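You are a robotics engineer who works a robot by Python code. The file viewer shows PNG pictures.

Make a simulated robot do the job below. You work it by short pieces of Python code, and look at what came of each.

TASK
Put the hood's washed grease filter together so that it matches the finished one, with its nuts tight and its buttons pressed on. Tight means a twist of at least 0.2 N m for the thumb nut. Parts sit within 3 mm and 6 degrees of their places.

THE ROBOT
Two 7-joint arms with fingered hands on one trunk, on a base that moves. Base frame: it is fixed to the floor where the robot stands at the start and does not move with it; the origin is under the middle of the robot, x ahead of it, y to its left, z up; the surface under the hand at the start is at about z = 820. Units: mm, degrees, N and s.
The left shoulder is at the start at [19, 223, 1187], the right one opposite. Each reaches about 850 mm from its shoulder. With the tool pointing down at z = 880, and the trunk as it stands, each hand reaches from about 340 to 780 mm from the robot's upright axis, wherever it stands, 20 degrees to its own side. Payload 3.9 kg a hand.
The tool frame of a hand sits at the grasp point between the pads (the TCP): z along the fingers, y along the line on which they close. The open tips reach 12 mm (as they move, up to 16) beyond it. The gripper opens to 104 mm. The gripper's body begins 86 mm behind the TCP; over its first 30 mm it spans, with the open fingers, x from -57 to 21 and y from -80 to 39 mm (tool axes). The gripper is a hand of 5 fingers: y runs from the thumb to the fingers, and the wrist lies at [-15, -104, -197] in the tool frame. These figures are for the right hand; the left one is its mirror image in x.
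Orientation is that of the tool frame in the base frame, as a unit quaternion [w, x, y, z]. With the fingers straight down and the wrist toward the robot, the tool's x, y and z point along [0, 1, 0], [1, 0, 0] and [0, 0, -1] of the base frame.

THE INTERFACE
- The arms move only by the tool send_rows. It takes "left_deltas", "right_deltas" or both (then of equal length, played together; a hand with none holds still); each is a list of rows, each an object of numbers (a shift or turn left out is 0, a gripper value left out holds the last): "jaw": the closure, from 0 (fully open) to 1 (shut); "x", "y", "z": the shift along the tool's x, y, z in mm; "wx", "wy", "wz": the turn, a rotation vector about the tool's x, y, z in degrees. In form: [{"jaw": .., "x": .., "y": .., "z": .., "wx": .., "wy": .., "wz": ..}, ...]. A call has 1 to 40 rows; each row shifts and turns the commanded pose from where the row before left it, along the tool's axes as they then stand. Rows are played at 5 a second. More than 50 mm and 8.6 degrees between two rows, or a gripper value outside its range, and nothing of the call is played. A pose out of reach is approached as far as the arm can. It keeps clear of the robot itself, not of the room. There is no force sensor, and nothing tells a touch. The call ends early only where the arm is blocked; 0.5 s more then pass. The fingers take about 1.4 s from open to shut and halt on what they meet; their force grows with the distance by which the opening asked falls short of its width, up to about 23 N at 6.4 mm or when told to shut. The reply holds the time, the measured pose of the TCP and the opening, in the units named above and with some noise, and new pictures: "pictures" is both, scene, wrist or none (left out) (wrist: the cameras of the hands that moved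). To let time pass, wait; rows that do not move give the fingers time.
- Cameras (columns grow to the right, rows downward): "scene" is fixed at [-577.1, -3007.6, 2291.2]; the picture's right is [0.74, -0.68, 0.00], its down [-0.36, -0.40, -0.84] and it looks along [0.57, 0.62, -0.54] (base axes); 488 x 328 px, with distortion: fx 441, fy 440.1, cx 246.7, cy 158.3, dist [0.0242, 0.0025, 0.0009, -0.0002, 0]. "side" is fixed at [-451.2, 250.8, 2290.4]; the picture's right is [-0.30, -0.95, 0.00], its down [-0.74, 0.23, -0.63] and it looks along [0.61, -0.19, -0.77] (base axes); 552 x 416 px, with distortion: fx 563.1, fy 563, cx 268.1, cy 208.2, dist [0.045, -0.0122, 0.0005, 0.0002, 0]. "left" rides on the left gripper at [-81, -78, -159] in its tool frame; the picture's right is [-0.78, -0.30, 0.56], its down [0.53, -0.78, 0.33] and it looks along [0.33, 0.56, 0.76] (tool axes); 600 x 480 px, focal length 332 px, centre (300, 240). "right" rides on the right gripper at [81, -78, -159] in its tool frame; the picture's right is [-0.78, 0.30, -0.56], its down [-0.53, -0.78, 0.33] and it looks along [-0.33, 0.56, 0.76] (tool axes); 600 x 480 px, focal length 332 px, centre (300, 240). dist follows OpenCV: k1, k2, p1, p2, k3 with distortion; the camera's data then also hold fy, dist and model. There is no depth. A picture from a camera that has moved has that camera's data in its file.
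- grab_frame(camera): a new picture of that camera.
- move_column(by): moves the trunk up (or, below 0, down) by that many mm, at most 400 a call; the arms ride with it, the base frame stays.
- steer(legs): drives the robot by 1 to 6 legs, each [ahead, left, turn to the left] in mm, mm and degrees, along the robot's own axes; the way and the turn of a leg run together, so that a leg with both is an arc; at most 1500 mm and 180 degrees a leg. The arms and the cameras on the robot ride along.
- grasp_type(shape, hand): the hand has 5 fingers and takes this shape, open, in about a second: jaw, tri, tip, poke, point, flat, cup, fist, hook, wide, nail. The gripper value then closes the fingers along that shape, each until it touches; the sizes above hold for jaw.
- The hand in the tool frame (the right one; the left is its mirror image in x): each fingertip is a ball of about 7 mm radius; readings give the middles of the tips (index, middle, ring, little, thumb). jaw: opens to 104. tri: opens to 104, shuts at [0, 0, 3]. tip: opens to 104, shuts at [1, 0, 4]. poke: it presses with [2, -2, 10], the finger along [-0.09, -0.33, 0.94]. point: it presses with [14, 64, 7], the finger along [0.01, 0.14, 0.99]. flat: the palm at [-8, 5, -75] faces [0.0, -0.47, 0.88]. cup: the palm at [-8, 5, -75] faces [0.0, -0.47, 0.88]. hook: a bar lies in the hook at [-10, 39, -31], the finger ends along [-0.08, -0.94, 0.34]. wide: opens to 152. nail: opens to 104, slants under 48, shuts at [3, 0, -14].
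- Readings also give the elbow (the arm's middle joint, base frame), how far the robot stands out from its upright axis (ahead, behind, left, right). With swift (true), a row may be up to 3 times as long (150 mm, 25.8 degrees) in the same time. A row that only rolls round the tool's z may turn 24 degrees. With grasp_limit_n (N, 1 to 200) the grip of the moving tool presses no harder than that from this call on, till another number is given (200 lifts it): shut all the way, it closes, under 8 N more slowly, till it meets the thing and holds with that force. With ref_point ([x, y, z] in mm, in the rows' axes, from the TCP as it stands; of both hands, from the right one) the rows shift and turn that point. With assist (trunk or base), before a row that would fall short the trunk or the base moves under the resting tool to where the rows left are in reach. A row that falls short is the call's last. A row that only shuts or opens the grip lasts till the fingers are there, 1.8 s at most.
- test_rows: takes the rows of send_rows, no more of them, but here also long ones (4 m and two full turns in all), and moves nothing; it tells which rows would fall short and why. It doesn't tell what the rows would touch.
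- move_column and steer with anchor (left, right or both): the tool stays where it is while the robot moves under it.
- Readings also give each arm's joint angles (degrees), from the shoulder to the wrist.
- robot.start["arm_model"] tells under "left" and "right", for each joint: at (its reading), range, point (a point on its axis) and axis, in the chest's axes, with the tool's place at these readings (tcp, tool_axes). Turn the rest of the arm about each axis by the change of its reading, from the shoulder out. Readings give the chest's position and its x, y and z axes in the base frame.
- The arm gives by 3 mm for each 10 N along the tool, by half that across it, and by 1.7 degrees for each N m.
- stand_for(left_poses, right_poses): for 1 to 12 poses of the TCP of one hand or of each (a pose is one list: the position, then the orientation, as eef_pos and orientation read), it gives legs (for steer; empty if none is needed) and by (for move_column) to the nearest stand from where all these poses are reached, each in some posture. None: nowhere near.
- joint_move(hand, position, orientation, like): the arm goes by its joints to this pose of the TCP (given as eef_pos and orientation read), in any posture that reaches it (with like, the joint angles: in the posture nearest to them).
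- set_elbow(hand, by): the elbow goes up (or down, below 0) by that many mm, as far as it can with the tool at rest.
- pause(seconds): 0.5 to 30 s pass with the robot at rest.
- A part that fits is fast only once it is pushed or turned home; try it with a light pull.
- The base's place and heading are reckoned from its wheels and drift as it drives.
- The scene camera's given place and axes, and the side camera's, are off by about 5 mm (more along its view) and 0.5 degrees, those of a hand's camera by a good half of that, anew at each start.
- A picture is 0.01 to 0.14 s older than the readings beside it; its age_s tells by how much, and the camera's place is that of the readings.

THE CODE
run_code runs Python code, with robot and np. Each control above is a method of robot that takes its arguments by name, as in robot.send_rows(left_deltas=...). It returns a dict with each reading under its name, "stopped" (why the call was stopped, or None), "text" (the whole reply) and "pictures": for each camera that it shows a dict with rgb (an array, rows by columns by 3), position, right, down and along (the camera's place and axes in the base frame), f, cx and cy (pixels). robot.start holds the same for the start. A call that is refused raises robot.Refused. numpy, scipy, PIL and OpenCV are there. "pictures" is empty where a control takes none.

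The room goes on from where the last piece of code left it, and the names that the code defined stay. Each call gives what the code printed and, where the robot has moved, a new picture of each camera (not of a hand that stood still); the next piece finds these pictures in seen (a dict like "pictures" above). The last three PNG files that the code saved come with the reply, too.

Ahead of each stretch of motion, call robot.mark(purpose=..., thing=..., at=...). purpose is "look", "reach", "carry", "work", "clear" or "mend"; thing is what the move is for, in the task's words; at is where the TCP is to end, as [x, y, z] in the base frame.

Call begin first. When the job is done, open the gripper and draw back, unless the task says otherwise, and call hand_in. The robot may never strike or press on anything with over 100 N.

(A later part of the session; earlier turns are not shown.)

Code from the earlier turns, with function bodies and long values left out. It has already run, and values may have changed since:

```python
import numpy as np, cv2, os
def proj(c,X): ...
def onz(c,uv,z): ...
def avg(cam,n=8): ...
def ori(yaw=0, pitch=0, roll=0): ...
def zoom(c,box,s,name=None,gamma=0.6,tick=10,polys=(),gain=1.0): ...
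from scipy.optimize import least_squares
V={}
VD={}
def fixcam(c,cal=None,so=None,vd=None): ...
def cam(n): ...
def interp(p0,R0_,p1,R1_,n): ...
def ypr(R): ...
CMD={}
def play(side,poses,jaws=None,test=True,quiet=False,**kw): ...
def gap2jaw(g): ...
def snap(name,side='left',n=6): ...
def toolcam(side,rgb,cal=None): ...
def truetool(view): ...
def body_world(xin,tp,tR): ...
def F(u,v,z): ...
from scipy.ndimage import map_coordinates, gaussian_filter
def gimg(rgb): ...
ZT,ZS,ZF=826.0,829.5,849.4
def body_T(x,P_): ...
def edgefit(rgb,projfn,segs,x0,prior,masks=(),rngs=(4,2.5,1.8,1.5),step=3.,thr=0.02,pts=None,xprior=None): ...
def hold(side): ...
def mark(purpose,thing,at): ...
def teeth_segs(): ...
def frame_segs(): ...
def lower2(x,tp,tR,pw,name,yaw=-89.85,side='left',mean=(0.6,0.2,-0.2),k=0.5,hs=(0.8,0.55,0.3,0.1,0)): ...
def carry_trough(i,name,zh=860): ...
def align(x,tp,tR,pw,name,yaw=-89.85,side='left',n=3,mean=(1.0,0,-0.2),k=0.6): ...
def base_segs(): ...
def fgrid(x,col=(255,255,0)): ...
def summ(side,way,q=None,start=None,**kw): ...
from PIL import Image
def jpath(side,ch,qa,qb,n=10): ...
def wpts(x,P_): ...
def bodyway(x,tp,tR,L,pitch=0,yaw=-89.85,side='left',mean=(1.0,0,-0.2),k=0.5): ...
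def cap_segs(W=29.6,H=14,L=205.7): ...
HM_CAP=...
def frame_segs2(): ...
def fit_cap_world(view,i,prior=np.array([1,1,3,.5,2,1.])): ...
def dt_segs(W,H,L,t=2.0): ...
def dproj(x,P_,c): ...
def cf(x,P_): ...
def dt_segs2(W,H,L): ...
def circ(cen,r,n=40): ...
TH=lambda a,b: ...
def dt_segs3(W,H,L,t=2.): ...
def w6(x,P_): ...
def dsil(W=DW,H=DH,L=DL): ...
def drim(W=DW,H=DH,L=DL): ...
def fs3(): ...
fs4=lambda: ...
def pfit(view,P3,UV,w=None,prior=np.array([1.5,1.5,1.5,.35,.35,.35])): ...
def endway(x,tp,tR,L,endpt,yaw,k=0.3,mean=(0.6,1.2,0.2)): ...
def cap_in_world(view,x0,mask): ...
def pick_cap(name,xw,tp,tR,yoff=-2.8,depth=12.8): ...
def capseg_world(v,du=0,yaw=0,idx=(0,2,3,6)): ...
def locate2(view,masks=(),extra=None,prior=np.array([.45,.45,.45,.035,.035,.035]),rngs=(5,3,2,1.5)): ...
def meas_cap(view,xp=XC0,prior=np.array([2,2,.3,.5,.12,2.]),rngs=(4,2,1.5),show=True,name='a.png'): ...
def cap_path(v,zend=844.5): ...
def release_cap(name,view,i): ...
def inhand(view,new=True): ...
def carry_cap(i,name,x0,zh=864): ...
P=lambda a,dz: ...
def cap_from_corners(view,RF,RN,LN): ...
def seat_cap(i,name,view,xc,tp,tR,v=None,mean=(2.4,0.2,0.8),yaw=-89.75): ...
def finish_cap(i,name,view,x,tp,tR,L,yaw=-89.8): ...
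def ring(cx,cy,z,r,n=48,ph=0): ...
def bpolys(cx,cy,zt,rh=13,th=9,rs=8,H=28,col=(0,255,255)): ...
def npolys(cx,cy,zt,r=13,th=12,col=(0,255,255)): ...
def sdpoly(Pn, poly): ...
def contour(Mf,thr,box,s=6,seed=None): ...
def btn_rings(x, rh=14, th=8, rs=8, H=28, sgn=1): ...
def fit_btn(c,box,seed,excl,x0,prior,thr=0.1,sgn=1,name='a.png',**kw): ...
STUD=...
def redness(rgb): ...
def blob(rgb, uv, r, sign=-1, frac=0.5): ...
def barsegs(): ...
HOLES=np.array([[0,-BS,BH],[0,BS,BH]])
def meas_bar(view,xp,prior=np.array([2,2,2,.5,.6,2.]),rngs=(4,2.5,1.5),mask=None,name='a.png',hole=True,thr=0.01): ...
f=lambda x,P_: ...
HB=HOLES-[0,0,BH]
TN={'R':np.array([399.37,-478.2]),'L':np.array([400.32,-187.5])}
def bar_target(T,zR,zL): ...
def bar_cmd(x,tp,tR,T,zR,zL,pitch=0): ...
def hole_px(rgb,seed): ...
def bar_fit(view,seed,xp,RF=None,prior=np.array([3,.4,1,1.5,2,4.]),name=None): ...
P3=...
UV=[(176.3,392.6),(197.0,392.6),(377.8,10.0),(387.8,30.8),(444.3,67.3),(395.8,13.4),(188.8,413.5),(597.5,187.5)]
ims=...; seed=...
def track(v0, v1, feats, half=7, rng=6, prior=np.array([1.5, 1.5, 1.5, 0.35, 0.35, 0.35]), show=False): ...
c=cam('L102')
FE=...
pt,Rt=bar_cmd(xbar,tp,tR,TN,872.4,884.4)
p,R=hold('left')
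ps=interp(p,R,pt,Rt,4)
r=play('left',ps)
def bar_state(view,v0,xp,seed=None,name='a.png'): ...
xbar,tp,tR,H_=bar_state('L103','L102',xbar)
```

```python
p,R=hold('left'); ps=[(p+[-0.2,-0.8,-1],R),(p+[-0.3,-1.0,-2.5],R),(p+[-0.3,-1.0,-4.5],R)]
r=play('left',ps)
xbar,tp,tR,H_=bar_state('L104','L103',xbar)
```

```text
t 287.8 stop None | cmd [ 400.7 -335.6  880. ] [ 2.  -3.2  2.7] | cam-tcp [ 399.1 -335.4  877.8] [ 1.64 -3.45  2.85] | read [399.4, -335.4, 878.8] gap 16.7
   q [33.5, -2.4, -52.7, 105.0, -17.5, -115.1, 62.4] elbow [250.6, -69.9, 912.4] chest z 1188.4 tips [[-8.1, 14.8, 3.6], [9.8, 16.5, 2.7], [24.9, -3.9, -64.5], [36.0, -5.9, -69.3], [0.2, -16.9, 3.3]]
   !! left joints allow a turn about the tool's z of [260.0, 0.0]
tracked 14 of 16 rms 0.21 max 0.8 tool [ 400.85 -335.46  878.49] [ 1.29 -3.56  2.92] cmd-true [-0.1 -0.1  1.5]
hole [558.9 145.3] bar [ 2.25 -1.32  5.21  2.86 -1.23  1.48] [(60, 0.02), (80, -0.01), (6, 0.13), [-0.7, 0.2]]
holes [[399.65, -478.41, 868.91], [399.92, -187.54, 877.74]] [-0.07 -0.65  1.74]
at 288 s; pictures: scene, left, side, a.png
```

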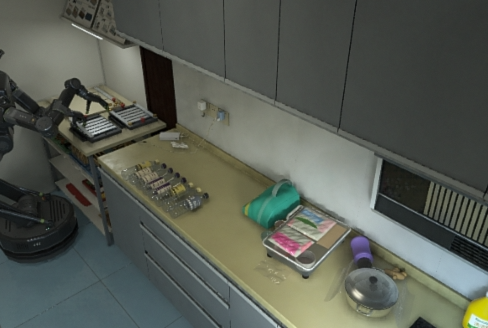

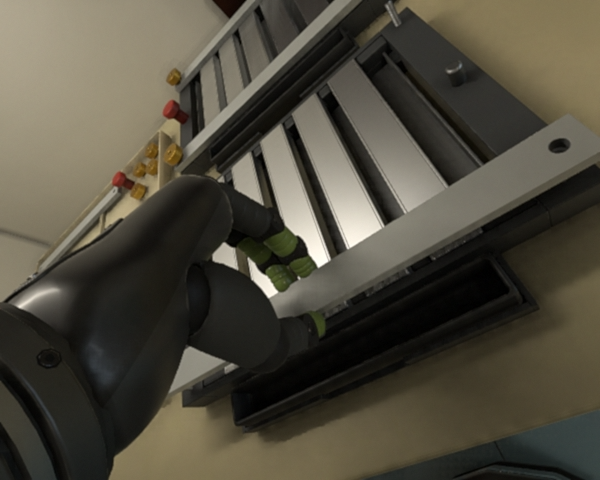

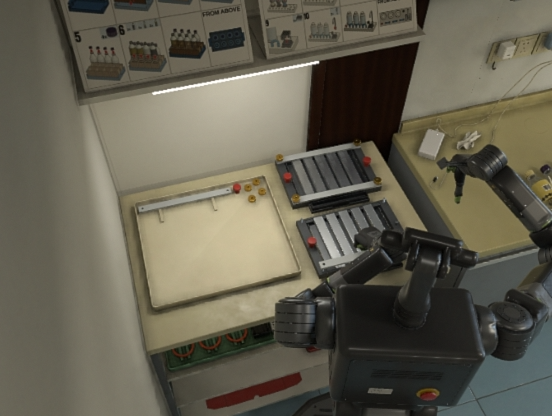

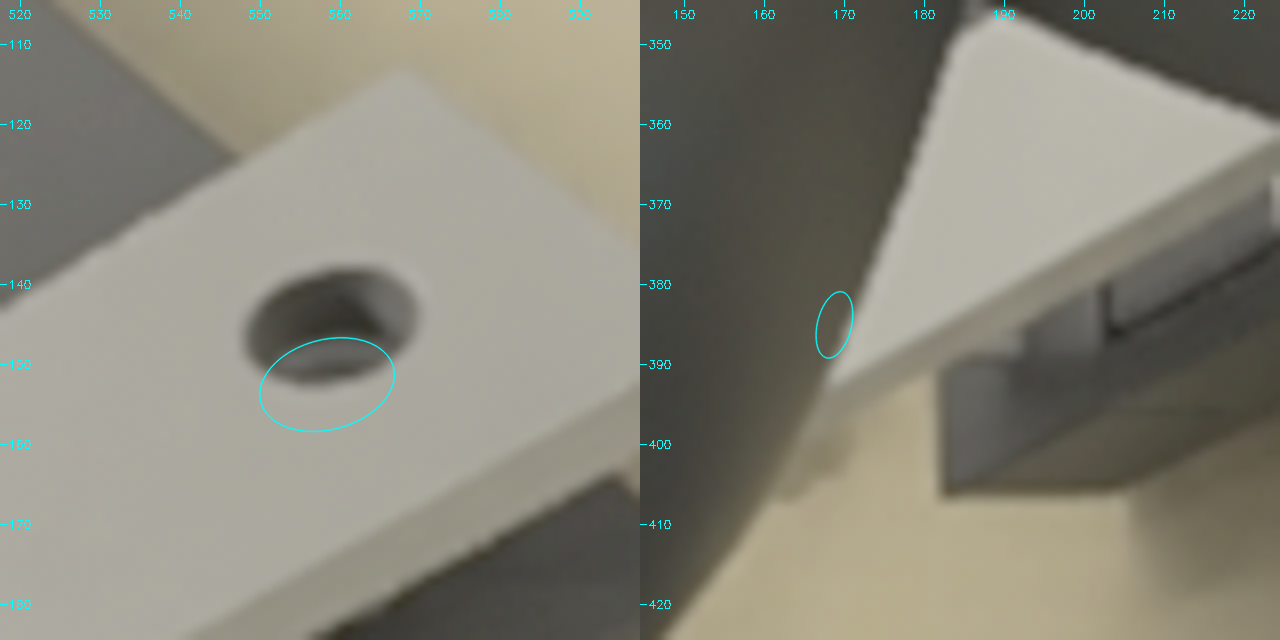

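```python
p,R=hold('left'); y_,pi_,ro_=ypr(R)
ps=[(p+[0.3,-0.4,0],ori(y_+0.15,pi_,ro_+0.4)),(p+[0.5,-0.8,0],ori(y_+0.3,pi_,ro_+0.9)),(p+[0.5,-1.0,0],ori(y_+0.45,pi_,ro_+1.4)),(p+[0.5,-1.0,-0.5],ori(y_+0.45,pi_,ro_+1.7))]
r=play('left',ps)
xbar,tp,tR,H_=bar_state('L105','L104',xbar)
```

```text
t 289.0 stop None | cmd [ 401.2 -336.6  879.5] [ 2.4 -3.2  4.4] | cam-tcp [ 399.3 -336.6  876.5] [ 2.23 -3.19  4.48] | read [400.1, -335.0, 877.1] gap 16.7
   q [32.2, -4.9, -50.7, 103.3, -21.3, -115.3, 59.0] elbow [240.3, -86.3, 914.6] chest z 1188.1 tips [[-8.1, 14.8, 3.6], [9.8, 16.5, 2.7], [24.9, -3.9, -64.5], [36.0, -5.9, -69.3], [0.2, -16.9, 3.3]]
   !! left joints allow a turn about the tool's z of [260.0, 0.0]
tracked 14 of 16 rms 0.19 max 0.8 tool [ 401.27 -335.62  877.72] [ 1.84 -3.28  4.51] cmd-true [-0.  -1.   1.8]
hole [561.2 142.7] bar [ 2.14 -1.29  5.3   2.67 -2.93  2.15] [(61, -0.06), (80, -0.02), (5, 0.04), [-0.6, 0.1]]
holes [[399.81, -478.54, 868.35], [400.57, -187.66, 876.72]] [-0.16 -0.5   1.65]
at 289 s; pictures: scene, side, a.png
```

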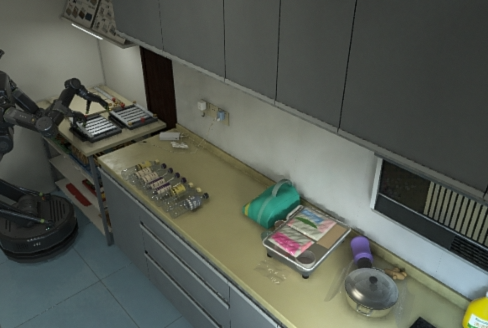

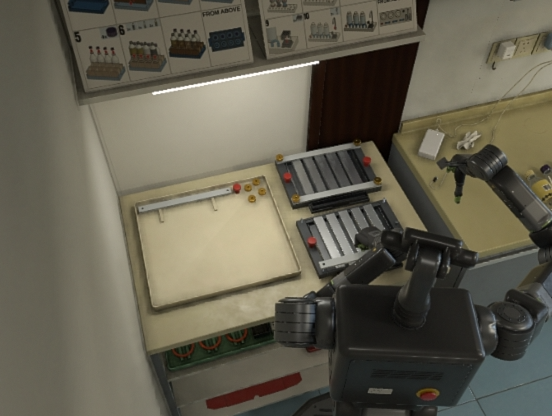

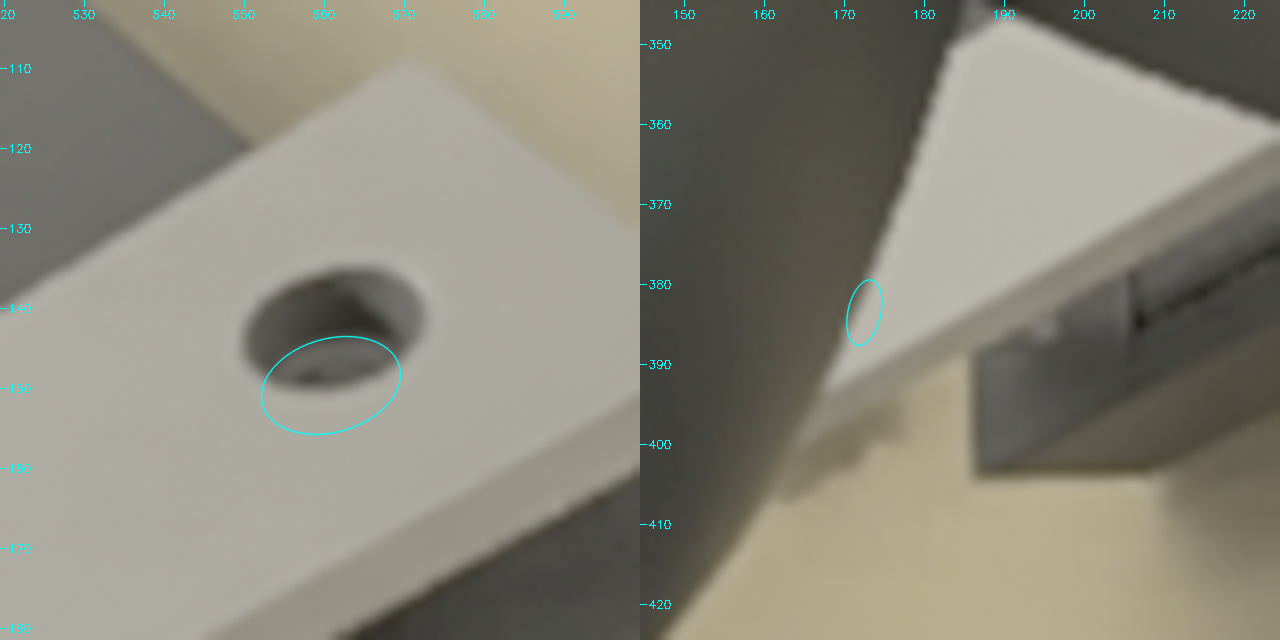

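```python
c=cam('L99')
FE99=[onz(c,u,z) for u,z in [((408.1,26.2),ZF),((383,53.5),ZF),((464.6,90),863.4),((182.3,443.2),ZF),((358,77),852),((329,101),852),((318,110),852),((292,130),852),((283,141),852),((258,158),852),((206,422),ZF),((565,335),843),((518,282),848),((573,238),ZF),((572,252),826),((253,469),843),((399.8,40),852)]]
keep=VD['L105'].copy(); u_old=proj(cam('L105'),np.array([STUD['NR'],STUD['NL']]))
tp2,tR2=track('L99','L105',FE99,rng=8)
S99=np.array([onz(c,(587,184.6),870.8),onz(c,(169.5,422.3),870.8)])
print('old',u_old.round(1).tolist(),'new',proj(cam('L105'),S99).round(1).tolist())
print('holes',(body_T(xbar,HB)@tR2.T+tp2).round(2).tolist(),S99.round(2).tolist())
ims=[]
for v,u in (('L99',(543,132)),('L100',(553,137)),('L101',(569,152)),('L102',(561,145)),('L103',(559,151)),('L104',(559,145)),('L105',(561,143))):
    ims.append(zoom(cam(v),(u[0]-15,u[1]-12,u[0]+15,u[1]+12),10,None,gamma=0.8,gain=1.8,tick=0)); print(v,V[v]['rgb'][u[1]+2:u[1]+8,u[0]].mean(-1).round(), V[v]['rgb'][u[1]+4,u[0]+3])
ims.append(zoom(cam('L99'),(570,172,600,196),10,None,gamma=0.8,gain=1.8,tick=0))
Image.fromarray(np.vstack([np.hstack(ims[:4]),np.hstack(ims[4:])])).save('a.png')
```

```text
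tracked 13 of 17 rms 0.97 max 3.7 tool [ 402.25 -336.49  878.29] [ 2.07 -3.03  4.79] cmd-true [-1.  -0.1  1.2]
old [[560.8, 149.7], [172.5, 383.6]] new [[561.0, 153.1], [173.6, 384.5]]
holes [[401.36, -479.37, 868.25], [400.91, -188.53, 877.99]] [[399.37, -478.19, 870.8], [400.29, -187.59, 870.8]]
L99 [30. 42. 43. 40. 56. 93.] [50 47 38]
L100 [13. 13. 12. 11. 10. 46.] [41 40 37]
L101 [37. 41. 40. 39. 37. 47.] [42 42 38]
L102 [25. 40. 40. 39. 45. 62.] [42 41 37]
L103 [37. 38. 35. 31. 41. 76.] [41 40 36]
L104 [27. 37. 36. 28. 23. 44.] [38 37 33]
L105 [38. 39. 36. 33. 31. 55.] [35 34 31]
at 289 s; pictures: a.png
```

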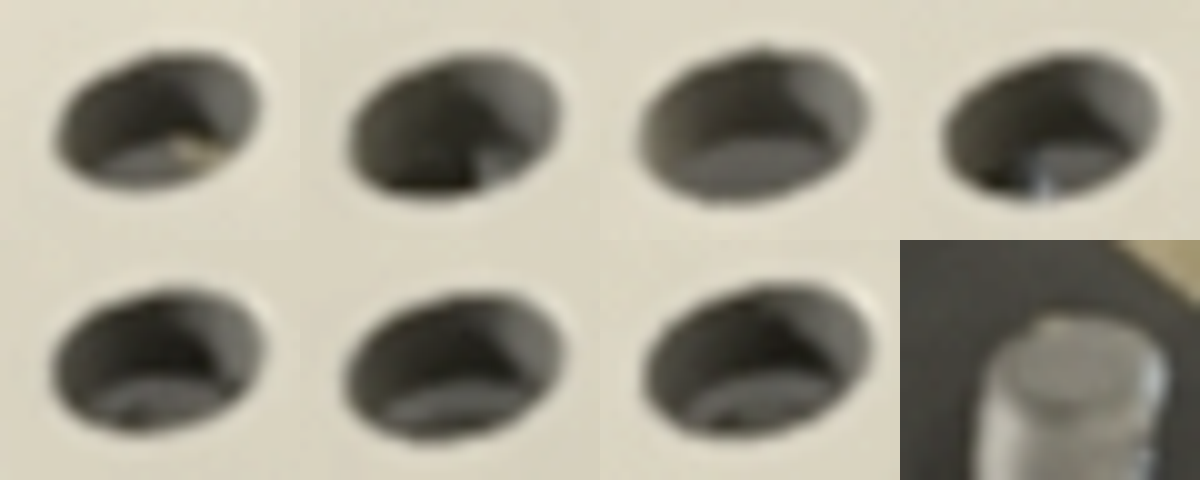

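```python
p,R=hold('left'); y_,pi_,ro_=ypr(R)
ps=[(p+[-0.3,0.6,0],ori(y_-0.4,pi_,ro_)),(p+[-0.5,1.2,0],ori(y_-0.8,pi_,ro_)),(p+[-0.5,1.7,0],ori(y_-0.9,pi_,ro_))]
r=play('left',ps)
FE=[X for X in FE]
xbar,tp,tR,H_=bar_state('L106','L105',xbar)
```

```text
t 289.7 stop None | cmd [ 400.7 -334.9  879.5] [ 1.5 -3.2  4.4] | cam-tcp [ 398.9 -336.   876.9] [ 1.56 -3.16  4.46] | read [399.8, -334.5, 877.1] gap 16.7
   q [32.1, -4.6, -50.7, 103.8, -20.9, -115.1, 58.6] elbow [238.2, -80.9, 914.7] chest z 1188.1 tips [[-8.1, 14.8, 3.6], [9.8, 16.5, 2.7], [24.9, -3.9, -64.5], [36.0, -5.9, -69.3], [0.2, -16.9, 3.3]]
   !! left joints allow a turn about the tool's z of [260.0, 0.0]
tracked 15 of 16 rms 0.17 max 0.8 tool [ 402.11 -336.21  878.48] [ 1.41 -2.94  4.82] cmd-true [-1.4  1.3  1. ]
hole [558.9 143.3] bar [ 2.25 -1.28  5.45  2.79 -2.07  1.56] [(61, 0.03), (82, -0.02), (6, 0.07), [-0.7, 0.2]]
holes [[401.14, -478.87, 866.1], [400.93, -188.21, 880.25]] [ 0.04 -0.06  2.79]
at 290 s; pictures: scene, side, a.png
```

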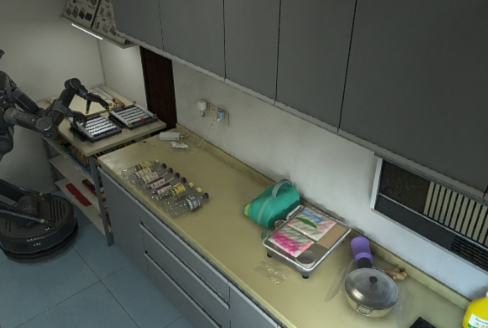

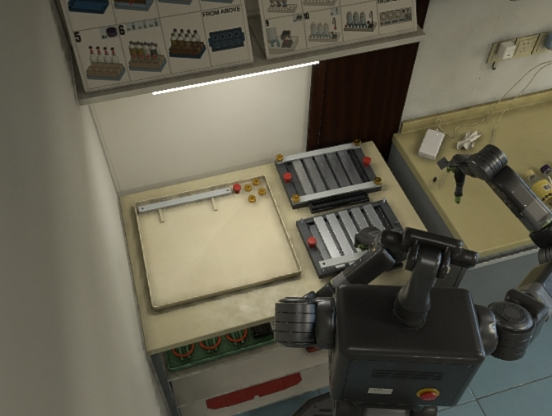

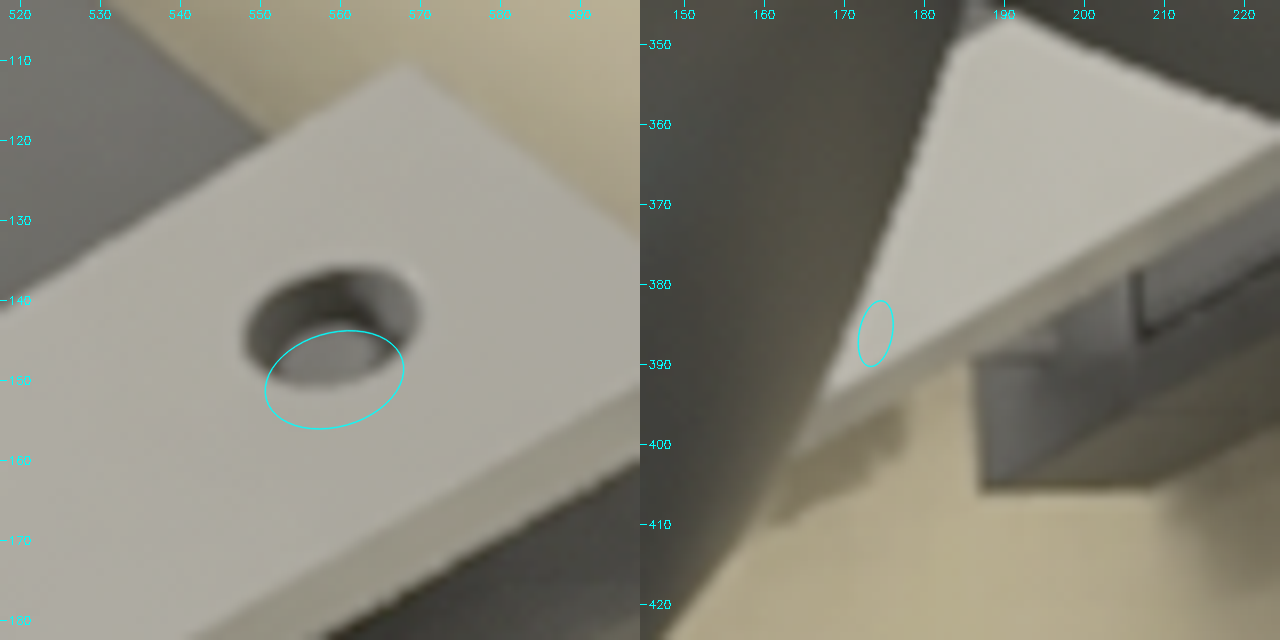

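```python
p,R=hold('left'); y_,pi_,ro_=ypr(R)
ps=[(p+[0,0,-1.5],ori(y_,pi_,ro_-0.2)),(p+[0,0,-3],ori(y_,pi_,ro_-0.5)),(p+[0,0,-4.5],ori(y_,pi_,ro_-0.8))]
r=play('left',ps)
xbar,tp,tR,H_=bar_state('L107','L106',xbar)
```

```text
t 290.7 stop None | cmd [ 400.7 -334.9  875. ] [ 1.5 -3.2  3.6] | cam-tcp [ 398.9 -334.5  873.6] [ 1.48 -3.28  3.9 ] | read [398.6, -335.3, 873.9] gap 16.7
   q [34.0, -2.1, -53.4, 104.2, -16.7, -115.4, 62.8] elbow [253.0, -69.5, 915.9] chest z 1188.4 tips [[-8.1, 14.8, 3.6], [9.8, 16.5, 2.7], [24.9, -3.9, -64.5], [36.0, -5.9, -69.3], [0.2, -16.9, 3.3]]
   !! left joints allow a turn about the tool's z of [260.0, 0.0]
tracked 15 of 16 rms 0.24 max 0.7 tool [ 401.63 -335.54  875.09] [ 1.33 -2.94  4.28] cmd-true [-0.9  0.7 -0.1]
hole [558.9 146.9] bar [ 2.89 -1.23  5.61  3.09 -1.29  1.53] [(61, -0.02), (80, -0.02), (6, 0.02), [-2.3, -0.1]]
holes [[400.57, -477.56, 861.99], [400.64, -186.96, 877.32]] [-0.    0.24  3.02]
at 291 s; pictures: scene, left, side, a.png
```

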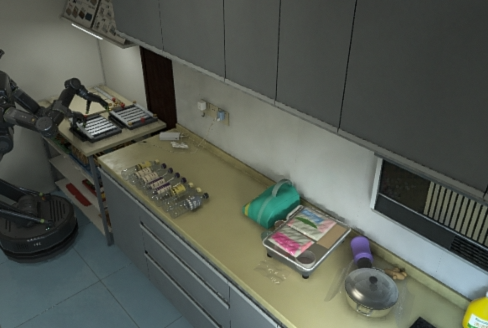

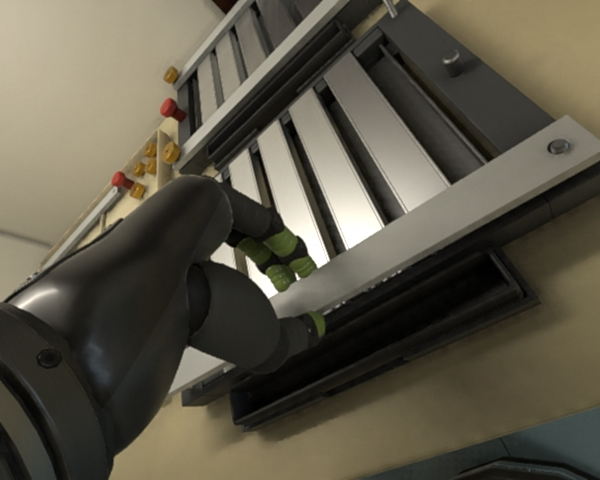

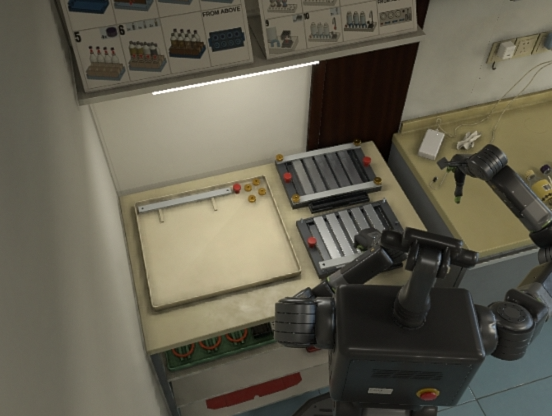

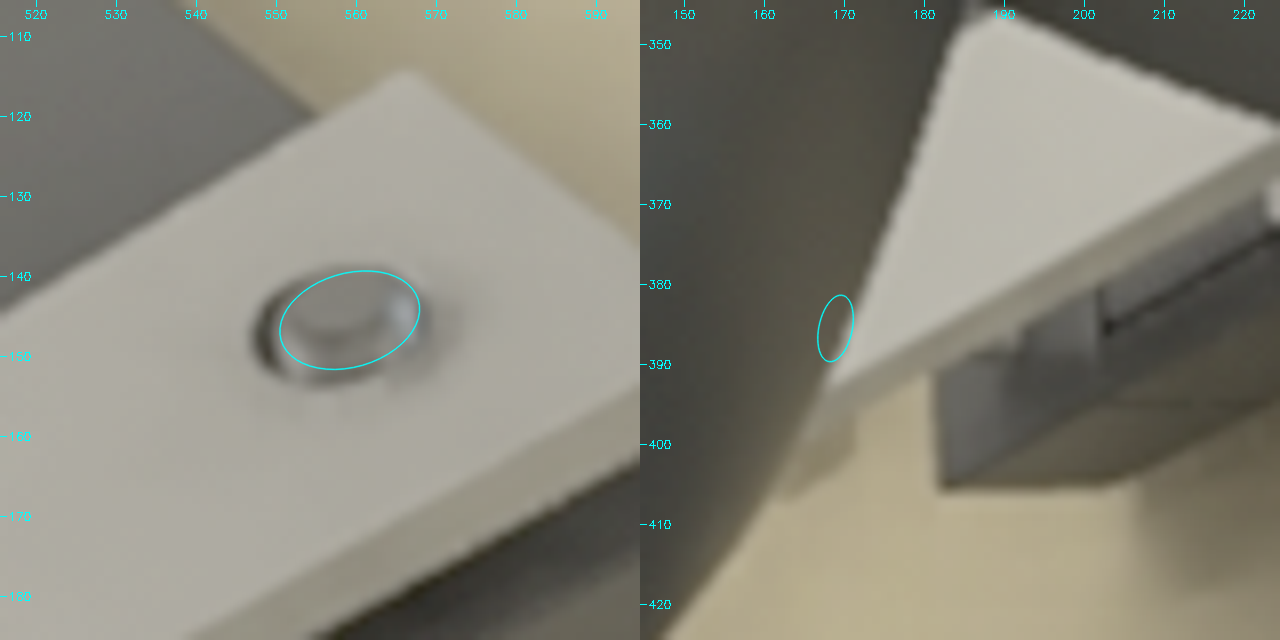

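```python
S101=onz(cam('L101'),(176.3,392.6),870.8); print('left stud',S101.round(2))
tp2,tR2=track('L102','L107',FE); print((body_T(xbar,HB)@tR2.T+tp2).round(2).tolist())
p,R=hold('left'); y_,pi_,ro_=ypr(R)
ps=[(p+[0,-0.1,-1.3],ori(y_,pi_,ro_-0.5)),(p+[0,-0.2,-2.6],ori(y_,pi_,ro_-1.0)),(p+[0,-0.3,-3.9],ori(y_,pi_,ro_-1.5))]
r=play('left',ps)
def bar_state2(view,v0,xp,name='a.png',ST=None):
    c=snap(view); tp,tR=track(v0,view,FE); tc=toolcam('left',V[view]['rgb']); f=lambda x,P_:proj(tc,body_T(x,P_)); sg=barsegs()
    x,info=edgefit(tc['rgb'],f,[sg[i] for i in (0,1,3)],xp,np.array([.3,.3,.5,1,2,4.]),[HM_CAP],step=2.5,rngs=(6,4,3,2,1.5),thr=0.008); print('bar',x.round(2),info)
    H_=body_T(x,HB)@tR.T+tp; print('holes',H_.round(2).tolist(),body_world(x,tp,tR)[1].round(2))
    c=cam(view); pol=[(ring(*STUD[k],3),(0,255,255)) for k in STUD]+[(ring(*STUD[k][:2],ZF,3),(0,255,0)) for k in ('NL','FL')]
    u=proj(c,body_T(x,HOLES[:1])@tR.T+tp)[0].astype(int); u[0]=min(u[0],560)
    Image.fromarray(np.hstack([zoom(c,(u[0]-40,u[1]-40,u[0]+40,u[1]+40),8,None,gamma=0.5,tick=10,polys=pol),zoom(c,(145,345,225,425),8,None,gamma=0.6,tick=10,polys=pol)])).save(name)
    return x,tp,tR,H_
xbar,tp,tR,H_=bar_state2('L108','L102',xbar*np.array([0.8,1,0.95,1,1,1]))
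s_=avg('side',6); zoom(s_,(300,240,350,290),14,'b.png',gamma=0.7,tick=10)
```

```text
left stud [ 399.69 -188.28  870.8 ]
tracked 14 of 16 rms 0.24 max 0.6 tool [ 400.62 -334.53  874.45] [ 1.04 -3.2   4.  ] cmd-true [ 0.1 -0.4  0.5]
[[398.86, -476.59, 862.01], [400.42, -185.93, 875.98]]
t 291.6 stop None | cmd [ 400.7 -335.2  871.1] [ 1.5 -3.2  2.1] | cam-tcp [ 399.7 -334.3  868.9] [ 1.35 -3.26  2.49] | read [399.1, -334.6, 868.5] gap 16.7
   q [33.0, -1.4, -53.0, 104.8, -16.5, -113.5, 63.4] elbow [251.0, -66.7, 912.5] chest z 1188.3 tips [[-8.1, 14.8, 3.6], [9.8, 16.5, 2.7], [24.9, -3.9, -64.5], [36.0, -5.9, -69.3], [0.2, -16.9, 3.3]]
   !! left joints allow a turn about the tool's z of [260.0, -10.0]
tracked 15 of 16 rms 0.19 max 0.5 tool [ 401.83 -334.59  869.8 ] [ 0.98 -3.28  2.52] cmd-true [-1.1 -0.6  1.3]
bar [ 2.48 -1.23  5.49  2.76 -0.88  1.61] [(60, -0.02), (79, -0.0), (6, 0.03)]
holes [[399.55, -477.32, 860.08], [402.18, -186.46, 868.66]] [-0.53 -0.47  1.69]
at 292 s; pictures: scene, left, side, a.png, b.png
```

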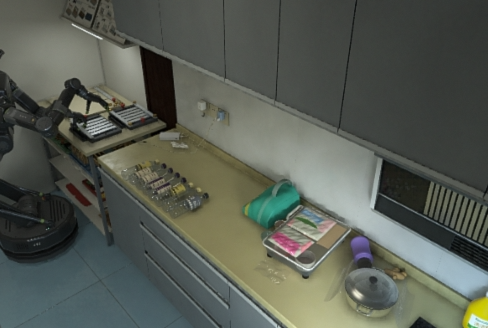

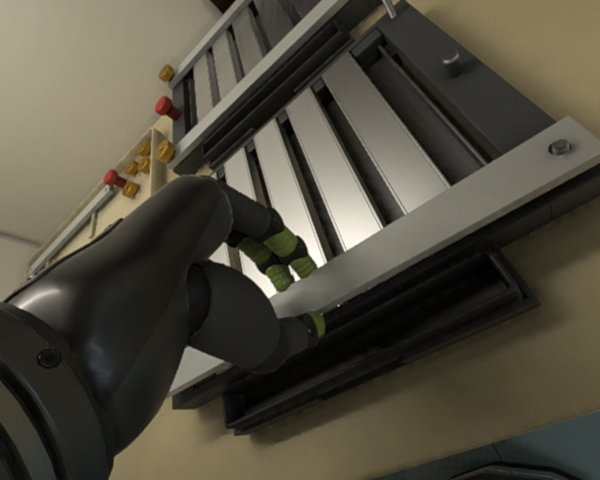

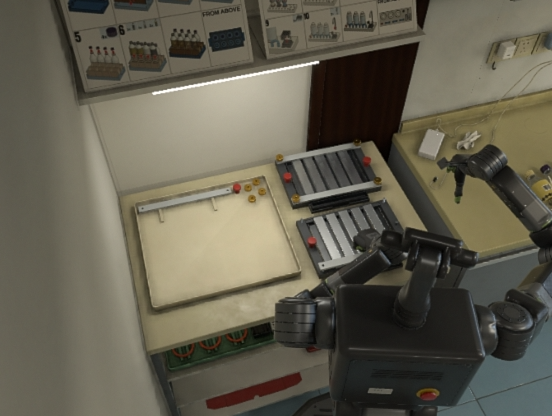

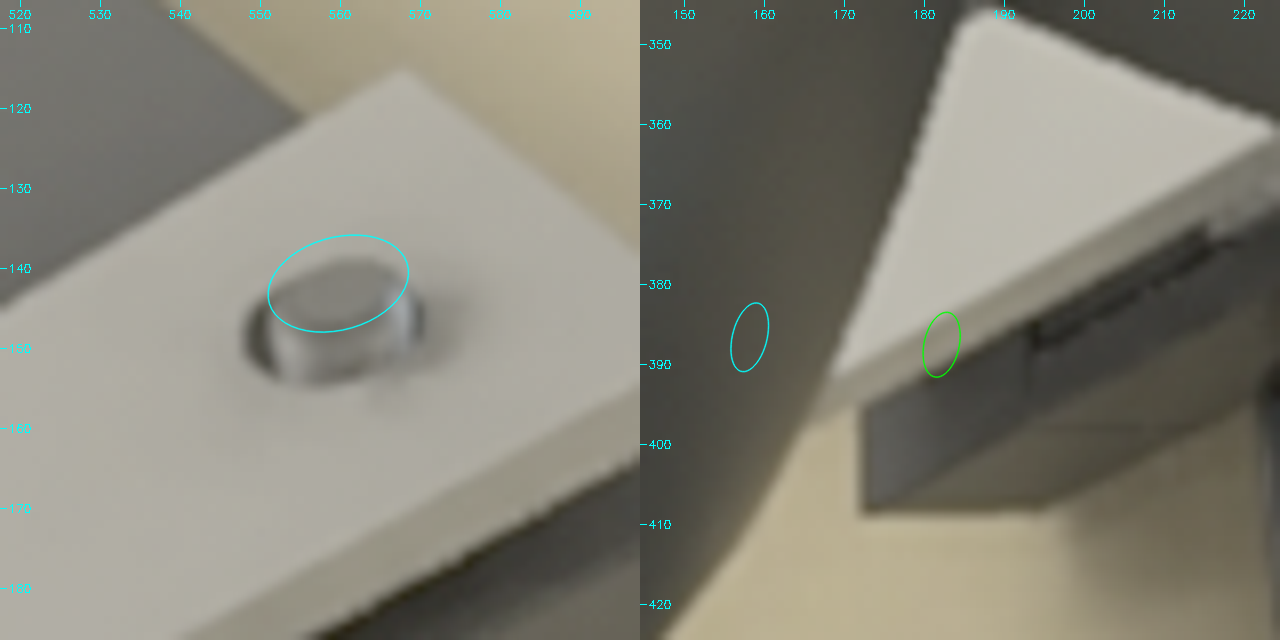

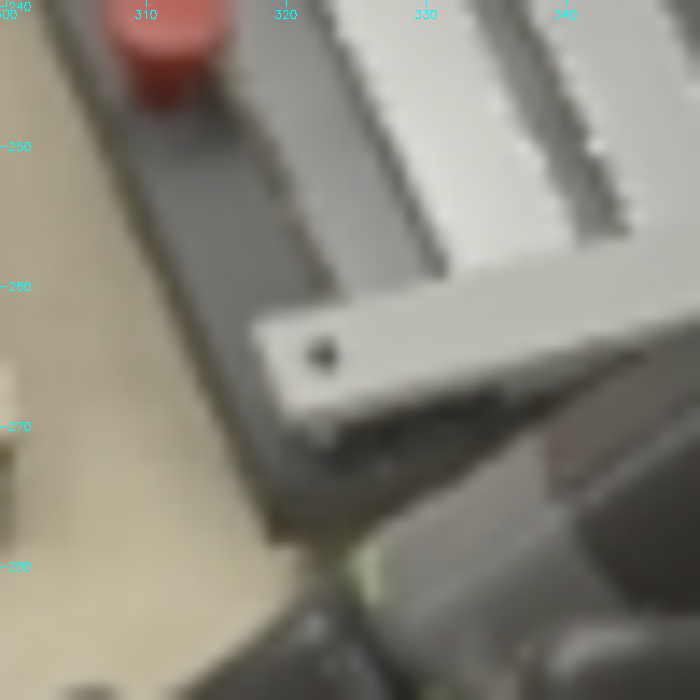

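```python
p,R=hold('left'); y_,pi_,ro_=ypr(R)
ps=[(p+[-0.3,-0.6,0],ori(y_+0.1,pi_,ro_-0.3)),(p+[-0.7,-1.1,-0.2],ori(y_+0.2,pi_,ro_-0.6)),(p+[-1.1,-1.3,-0.4],ori(y_+0.3,pi_,ro_-0.9)),(p+[-1.4,-1.3,-0.6],ori(y_+0.35,pi_,ro_-1.2))]
r=play('left',ps)
xbar,tp,tR,H_=bar_state2('L109','L102',xbar)
s_=avg('side',6); zoom(s_,(300,240,350,290),14,'b.png',gamma=0.7,tick=10)
```

```text
t 292.5 stop None | cmd [ 399.3 -336.5  870.5] [ 1.9 -3.2  0.9] | cam-tcp [ 398.2 -336.6  868.4] [ 1.38 -3.33  1.28] | read [399.1, -334.9, 867.9] gap 16.7
   q [32.3, -1.2, -52.9, 105.4, -16.7, -112.8, 64.0] elbow [245.9, -62.4, 911.6] chest z 1188.3 tips [[-8.1, 14.8, 3.6], [9.8, 16.5, 2.7], [24.9, -3.9, -64.5], [36.0, -5.9, -69.3], [2.6, -16.2, 3.0]]
   !! left joints allow a turn about the tool's z of [260.0, -10.0]
tracked 15 of 16 rms 1.14 max 4.4 tool [ 400.16 -336.02  868.67] [ 1.03 -3.26  1.6 ] cmd-true [-0.8 -0.5  1.8]
bar [ 2.62 -1.16  5.44  2.57  0.1   1.39] [(63, -0.06), (61, 0.04), (6, 0.06)]
holes [[398.6, -478.7, 858.83], [399.92, -187.84, 867.68]] [-0.28 -0.65  1.74]
at 292 s; pictures: scene, side, a.png, b.png
```

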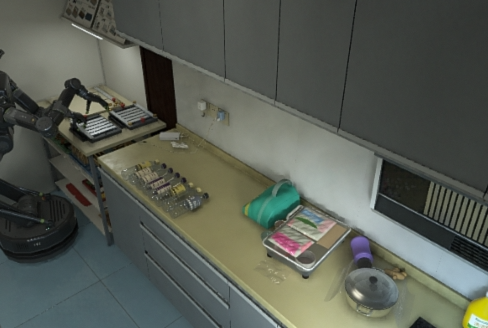

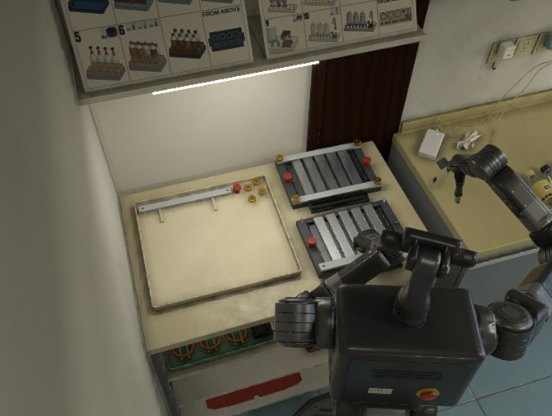

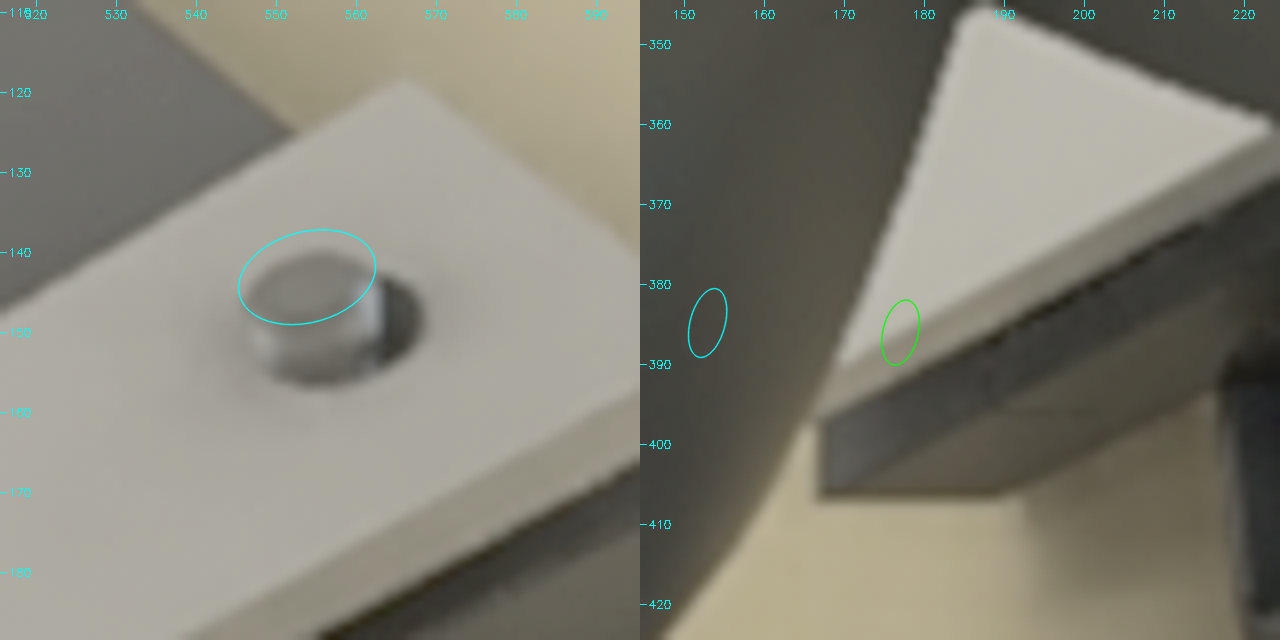

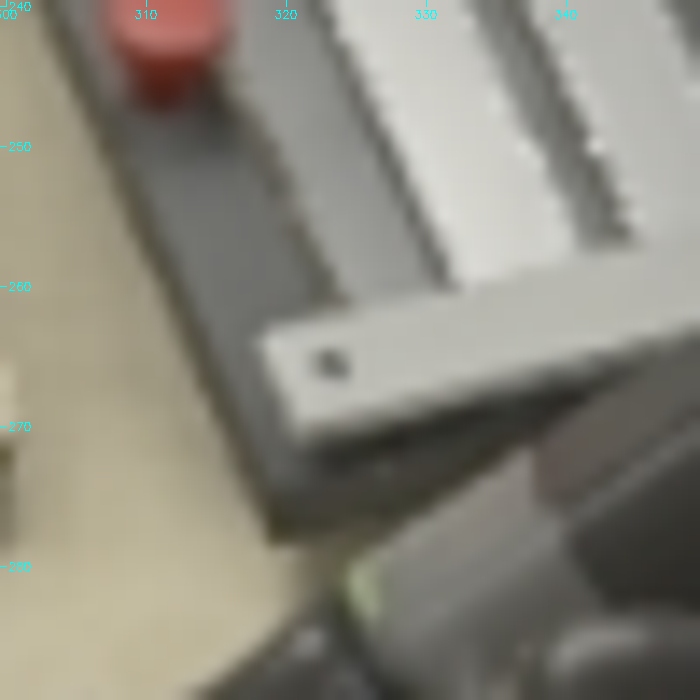

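```python
p,R=hold('left'); y_,pi_,ro_=ypr(R)
ps=[(p+[0.5,0.5,-1],ori(y_,pi_,ro_-0.2)),(p+[0.8,0.8,-2.5],ori(y_,pi_,ro_-0.5)),(p+[0.8,0.8,-4.2],ori(y_,pi_,ro_-0.8))]
r=play('left',ps)
xbar,tp,tR,H_=bar_state2('L110','L102',xbar)
s_=avg('side',6); zoom(s_,(300,240,350,290),14,'b.png',gamma=0.7,tick=10)
```

```text
t 293.4 stop None | cmd [ 400.1 -335.7  866.3] [ 1.9 -3.2  0.1] | cam-tcp [ 398.6 -335.8  865.1] [ 1.47 -3.24  0.57] | read [397.9, -334.4, 863.9] gap 16.7
   q [31.7, -0.9, -52.7, 105.6, -16.6, -111.8, 64.5] elbow [247.3, -60.5, 911.5] chest z 1188.3 tips [[-8.1, 14.8, 3.6], [9.8, 16.5, 2.7], [24.9, -3.9, -64.5], [36.0, -5.9, -69.3], [2.6, -16.2, 3.0]]
   !! left joints allow a turn about the tool's z of [260.0, -10.0]
tracked 14 of 16 rms 0.69 max 3.6 tool [ 400.09 -335.96  865.59] [ 1.06 -3.17  0.74] cmd-true [0.  0.3 0.7]
bar [ 2.73 -1.12  5.44  2.23  1.44  1.54] [(60, -0.09), (76, 0.02), (6, 0.0)]
holes [[398.25, -478.55, 854.46], [400.2, -187.78, 865.8]] [-0.42 -0.9   2.23]
at 293 s; pictures: scene, left, side, a.png, b.png
```

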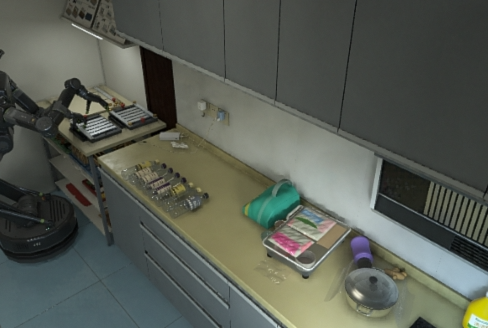

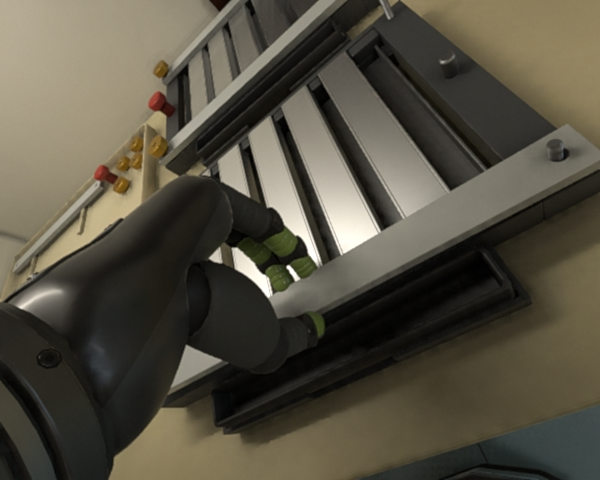

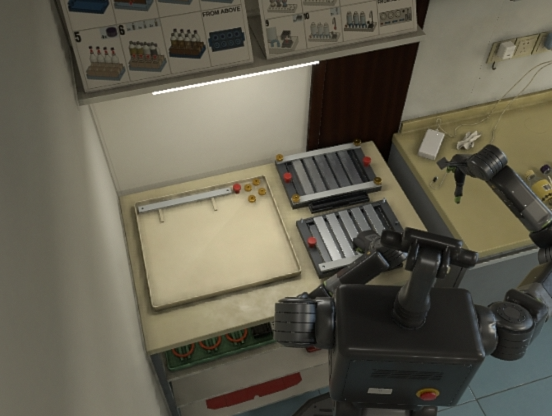

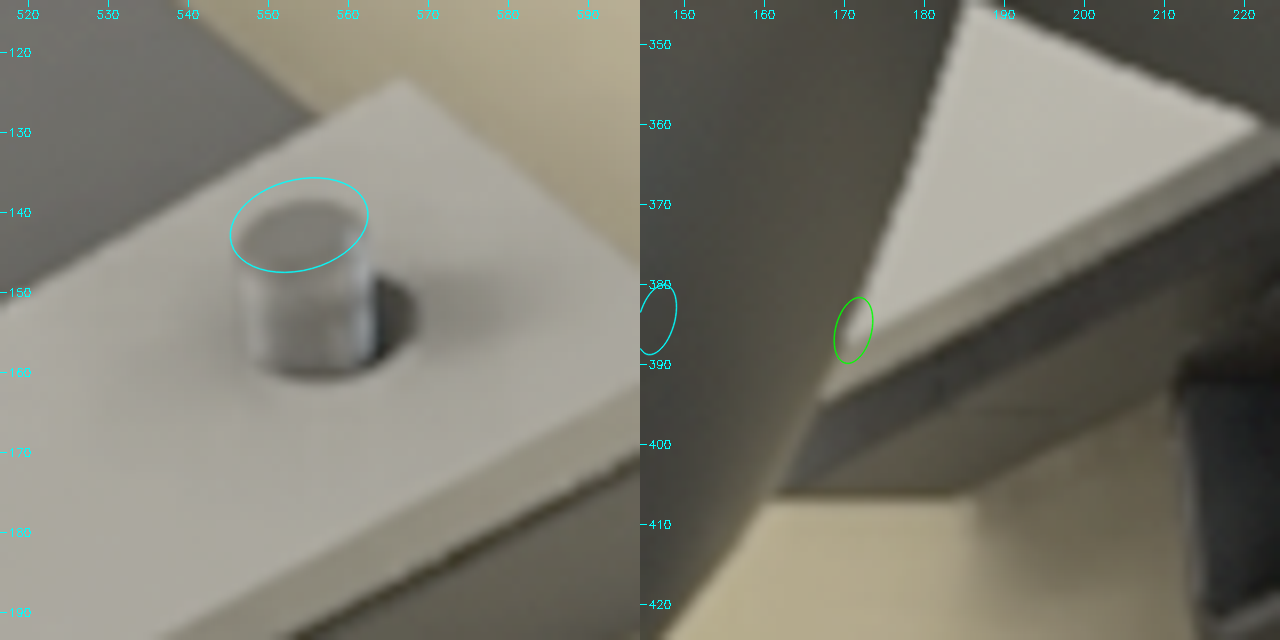

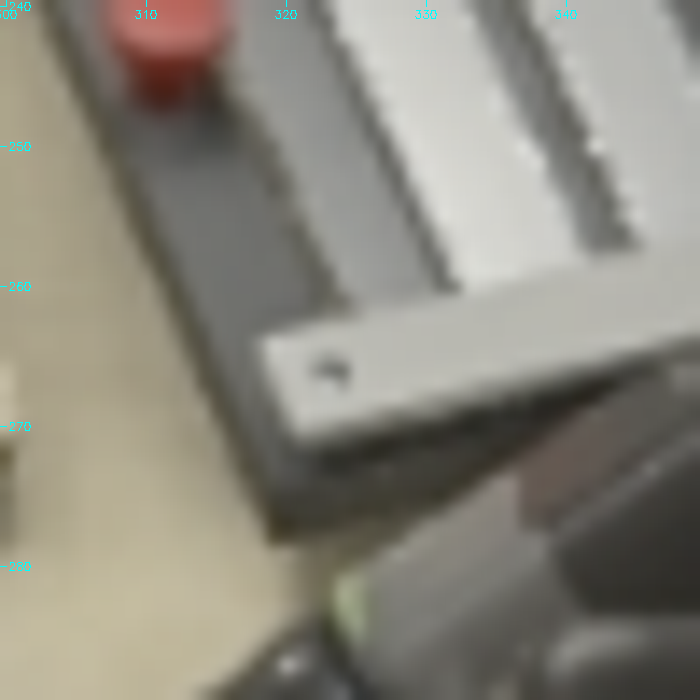

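```python
p,R=hold('left'); y_,pi_,ro_=ypr(R); g=gap2jaw(30)
mark('clear','clamp bar',p+[8,0,34])
ps=[(p+[0.2,0.4,0],R),(p+[0.4,0.6,0],R),(p+[0.4,0.6,1],R),(p+[0.5,0.6,8],R),(p+[3,0.6,20],R),(p+[8,0.6,34],R)]
r=play('left',ps,[g]*6)
c=snap('L111'); zoom(c,(100,0,600,480),2.4,'a.png',gamma=0.6,tick=20)
s_=avg('side',6); zoom(s_,(300,240,350,290),14,'b.png',gamma=0.7,tick=10)
```

```text
t 295.9 stop None | cmd [ 408.1 -335.1  900.3] [ 1.9 -3.2  0.1] | cam-tcp [ 405.9 -336.2  898.1] [ 1.34 -3.15  0.55] | read [405.6, -334.2, 897.2] gap 29.7
   q [34.2, -2.8, -49.6, 107.1, -16.7, -115.4, 60.3] elbow [254.7, -72.0, 919.6] chest z 1188.0 tips [[-8.3, 21.9, 3.9], [8.7, 21.4, 4.4], [25.5, -6.6, -55.7], [35.1, -7.3, -62.2], [-0.1, -23.1, 3.4]]
   !! left joints allow a turn about the tool's z of [260.0, 0.0]
at 296 s; pictures: scene, left, side, a.png, b.png
```

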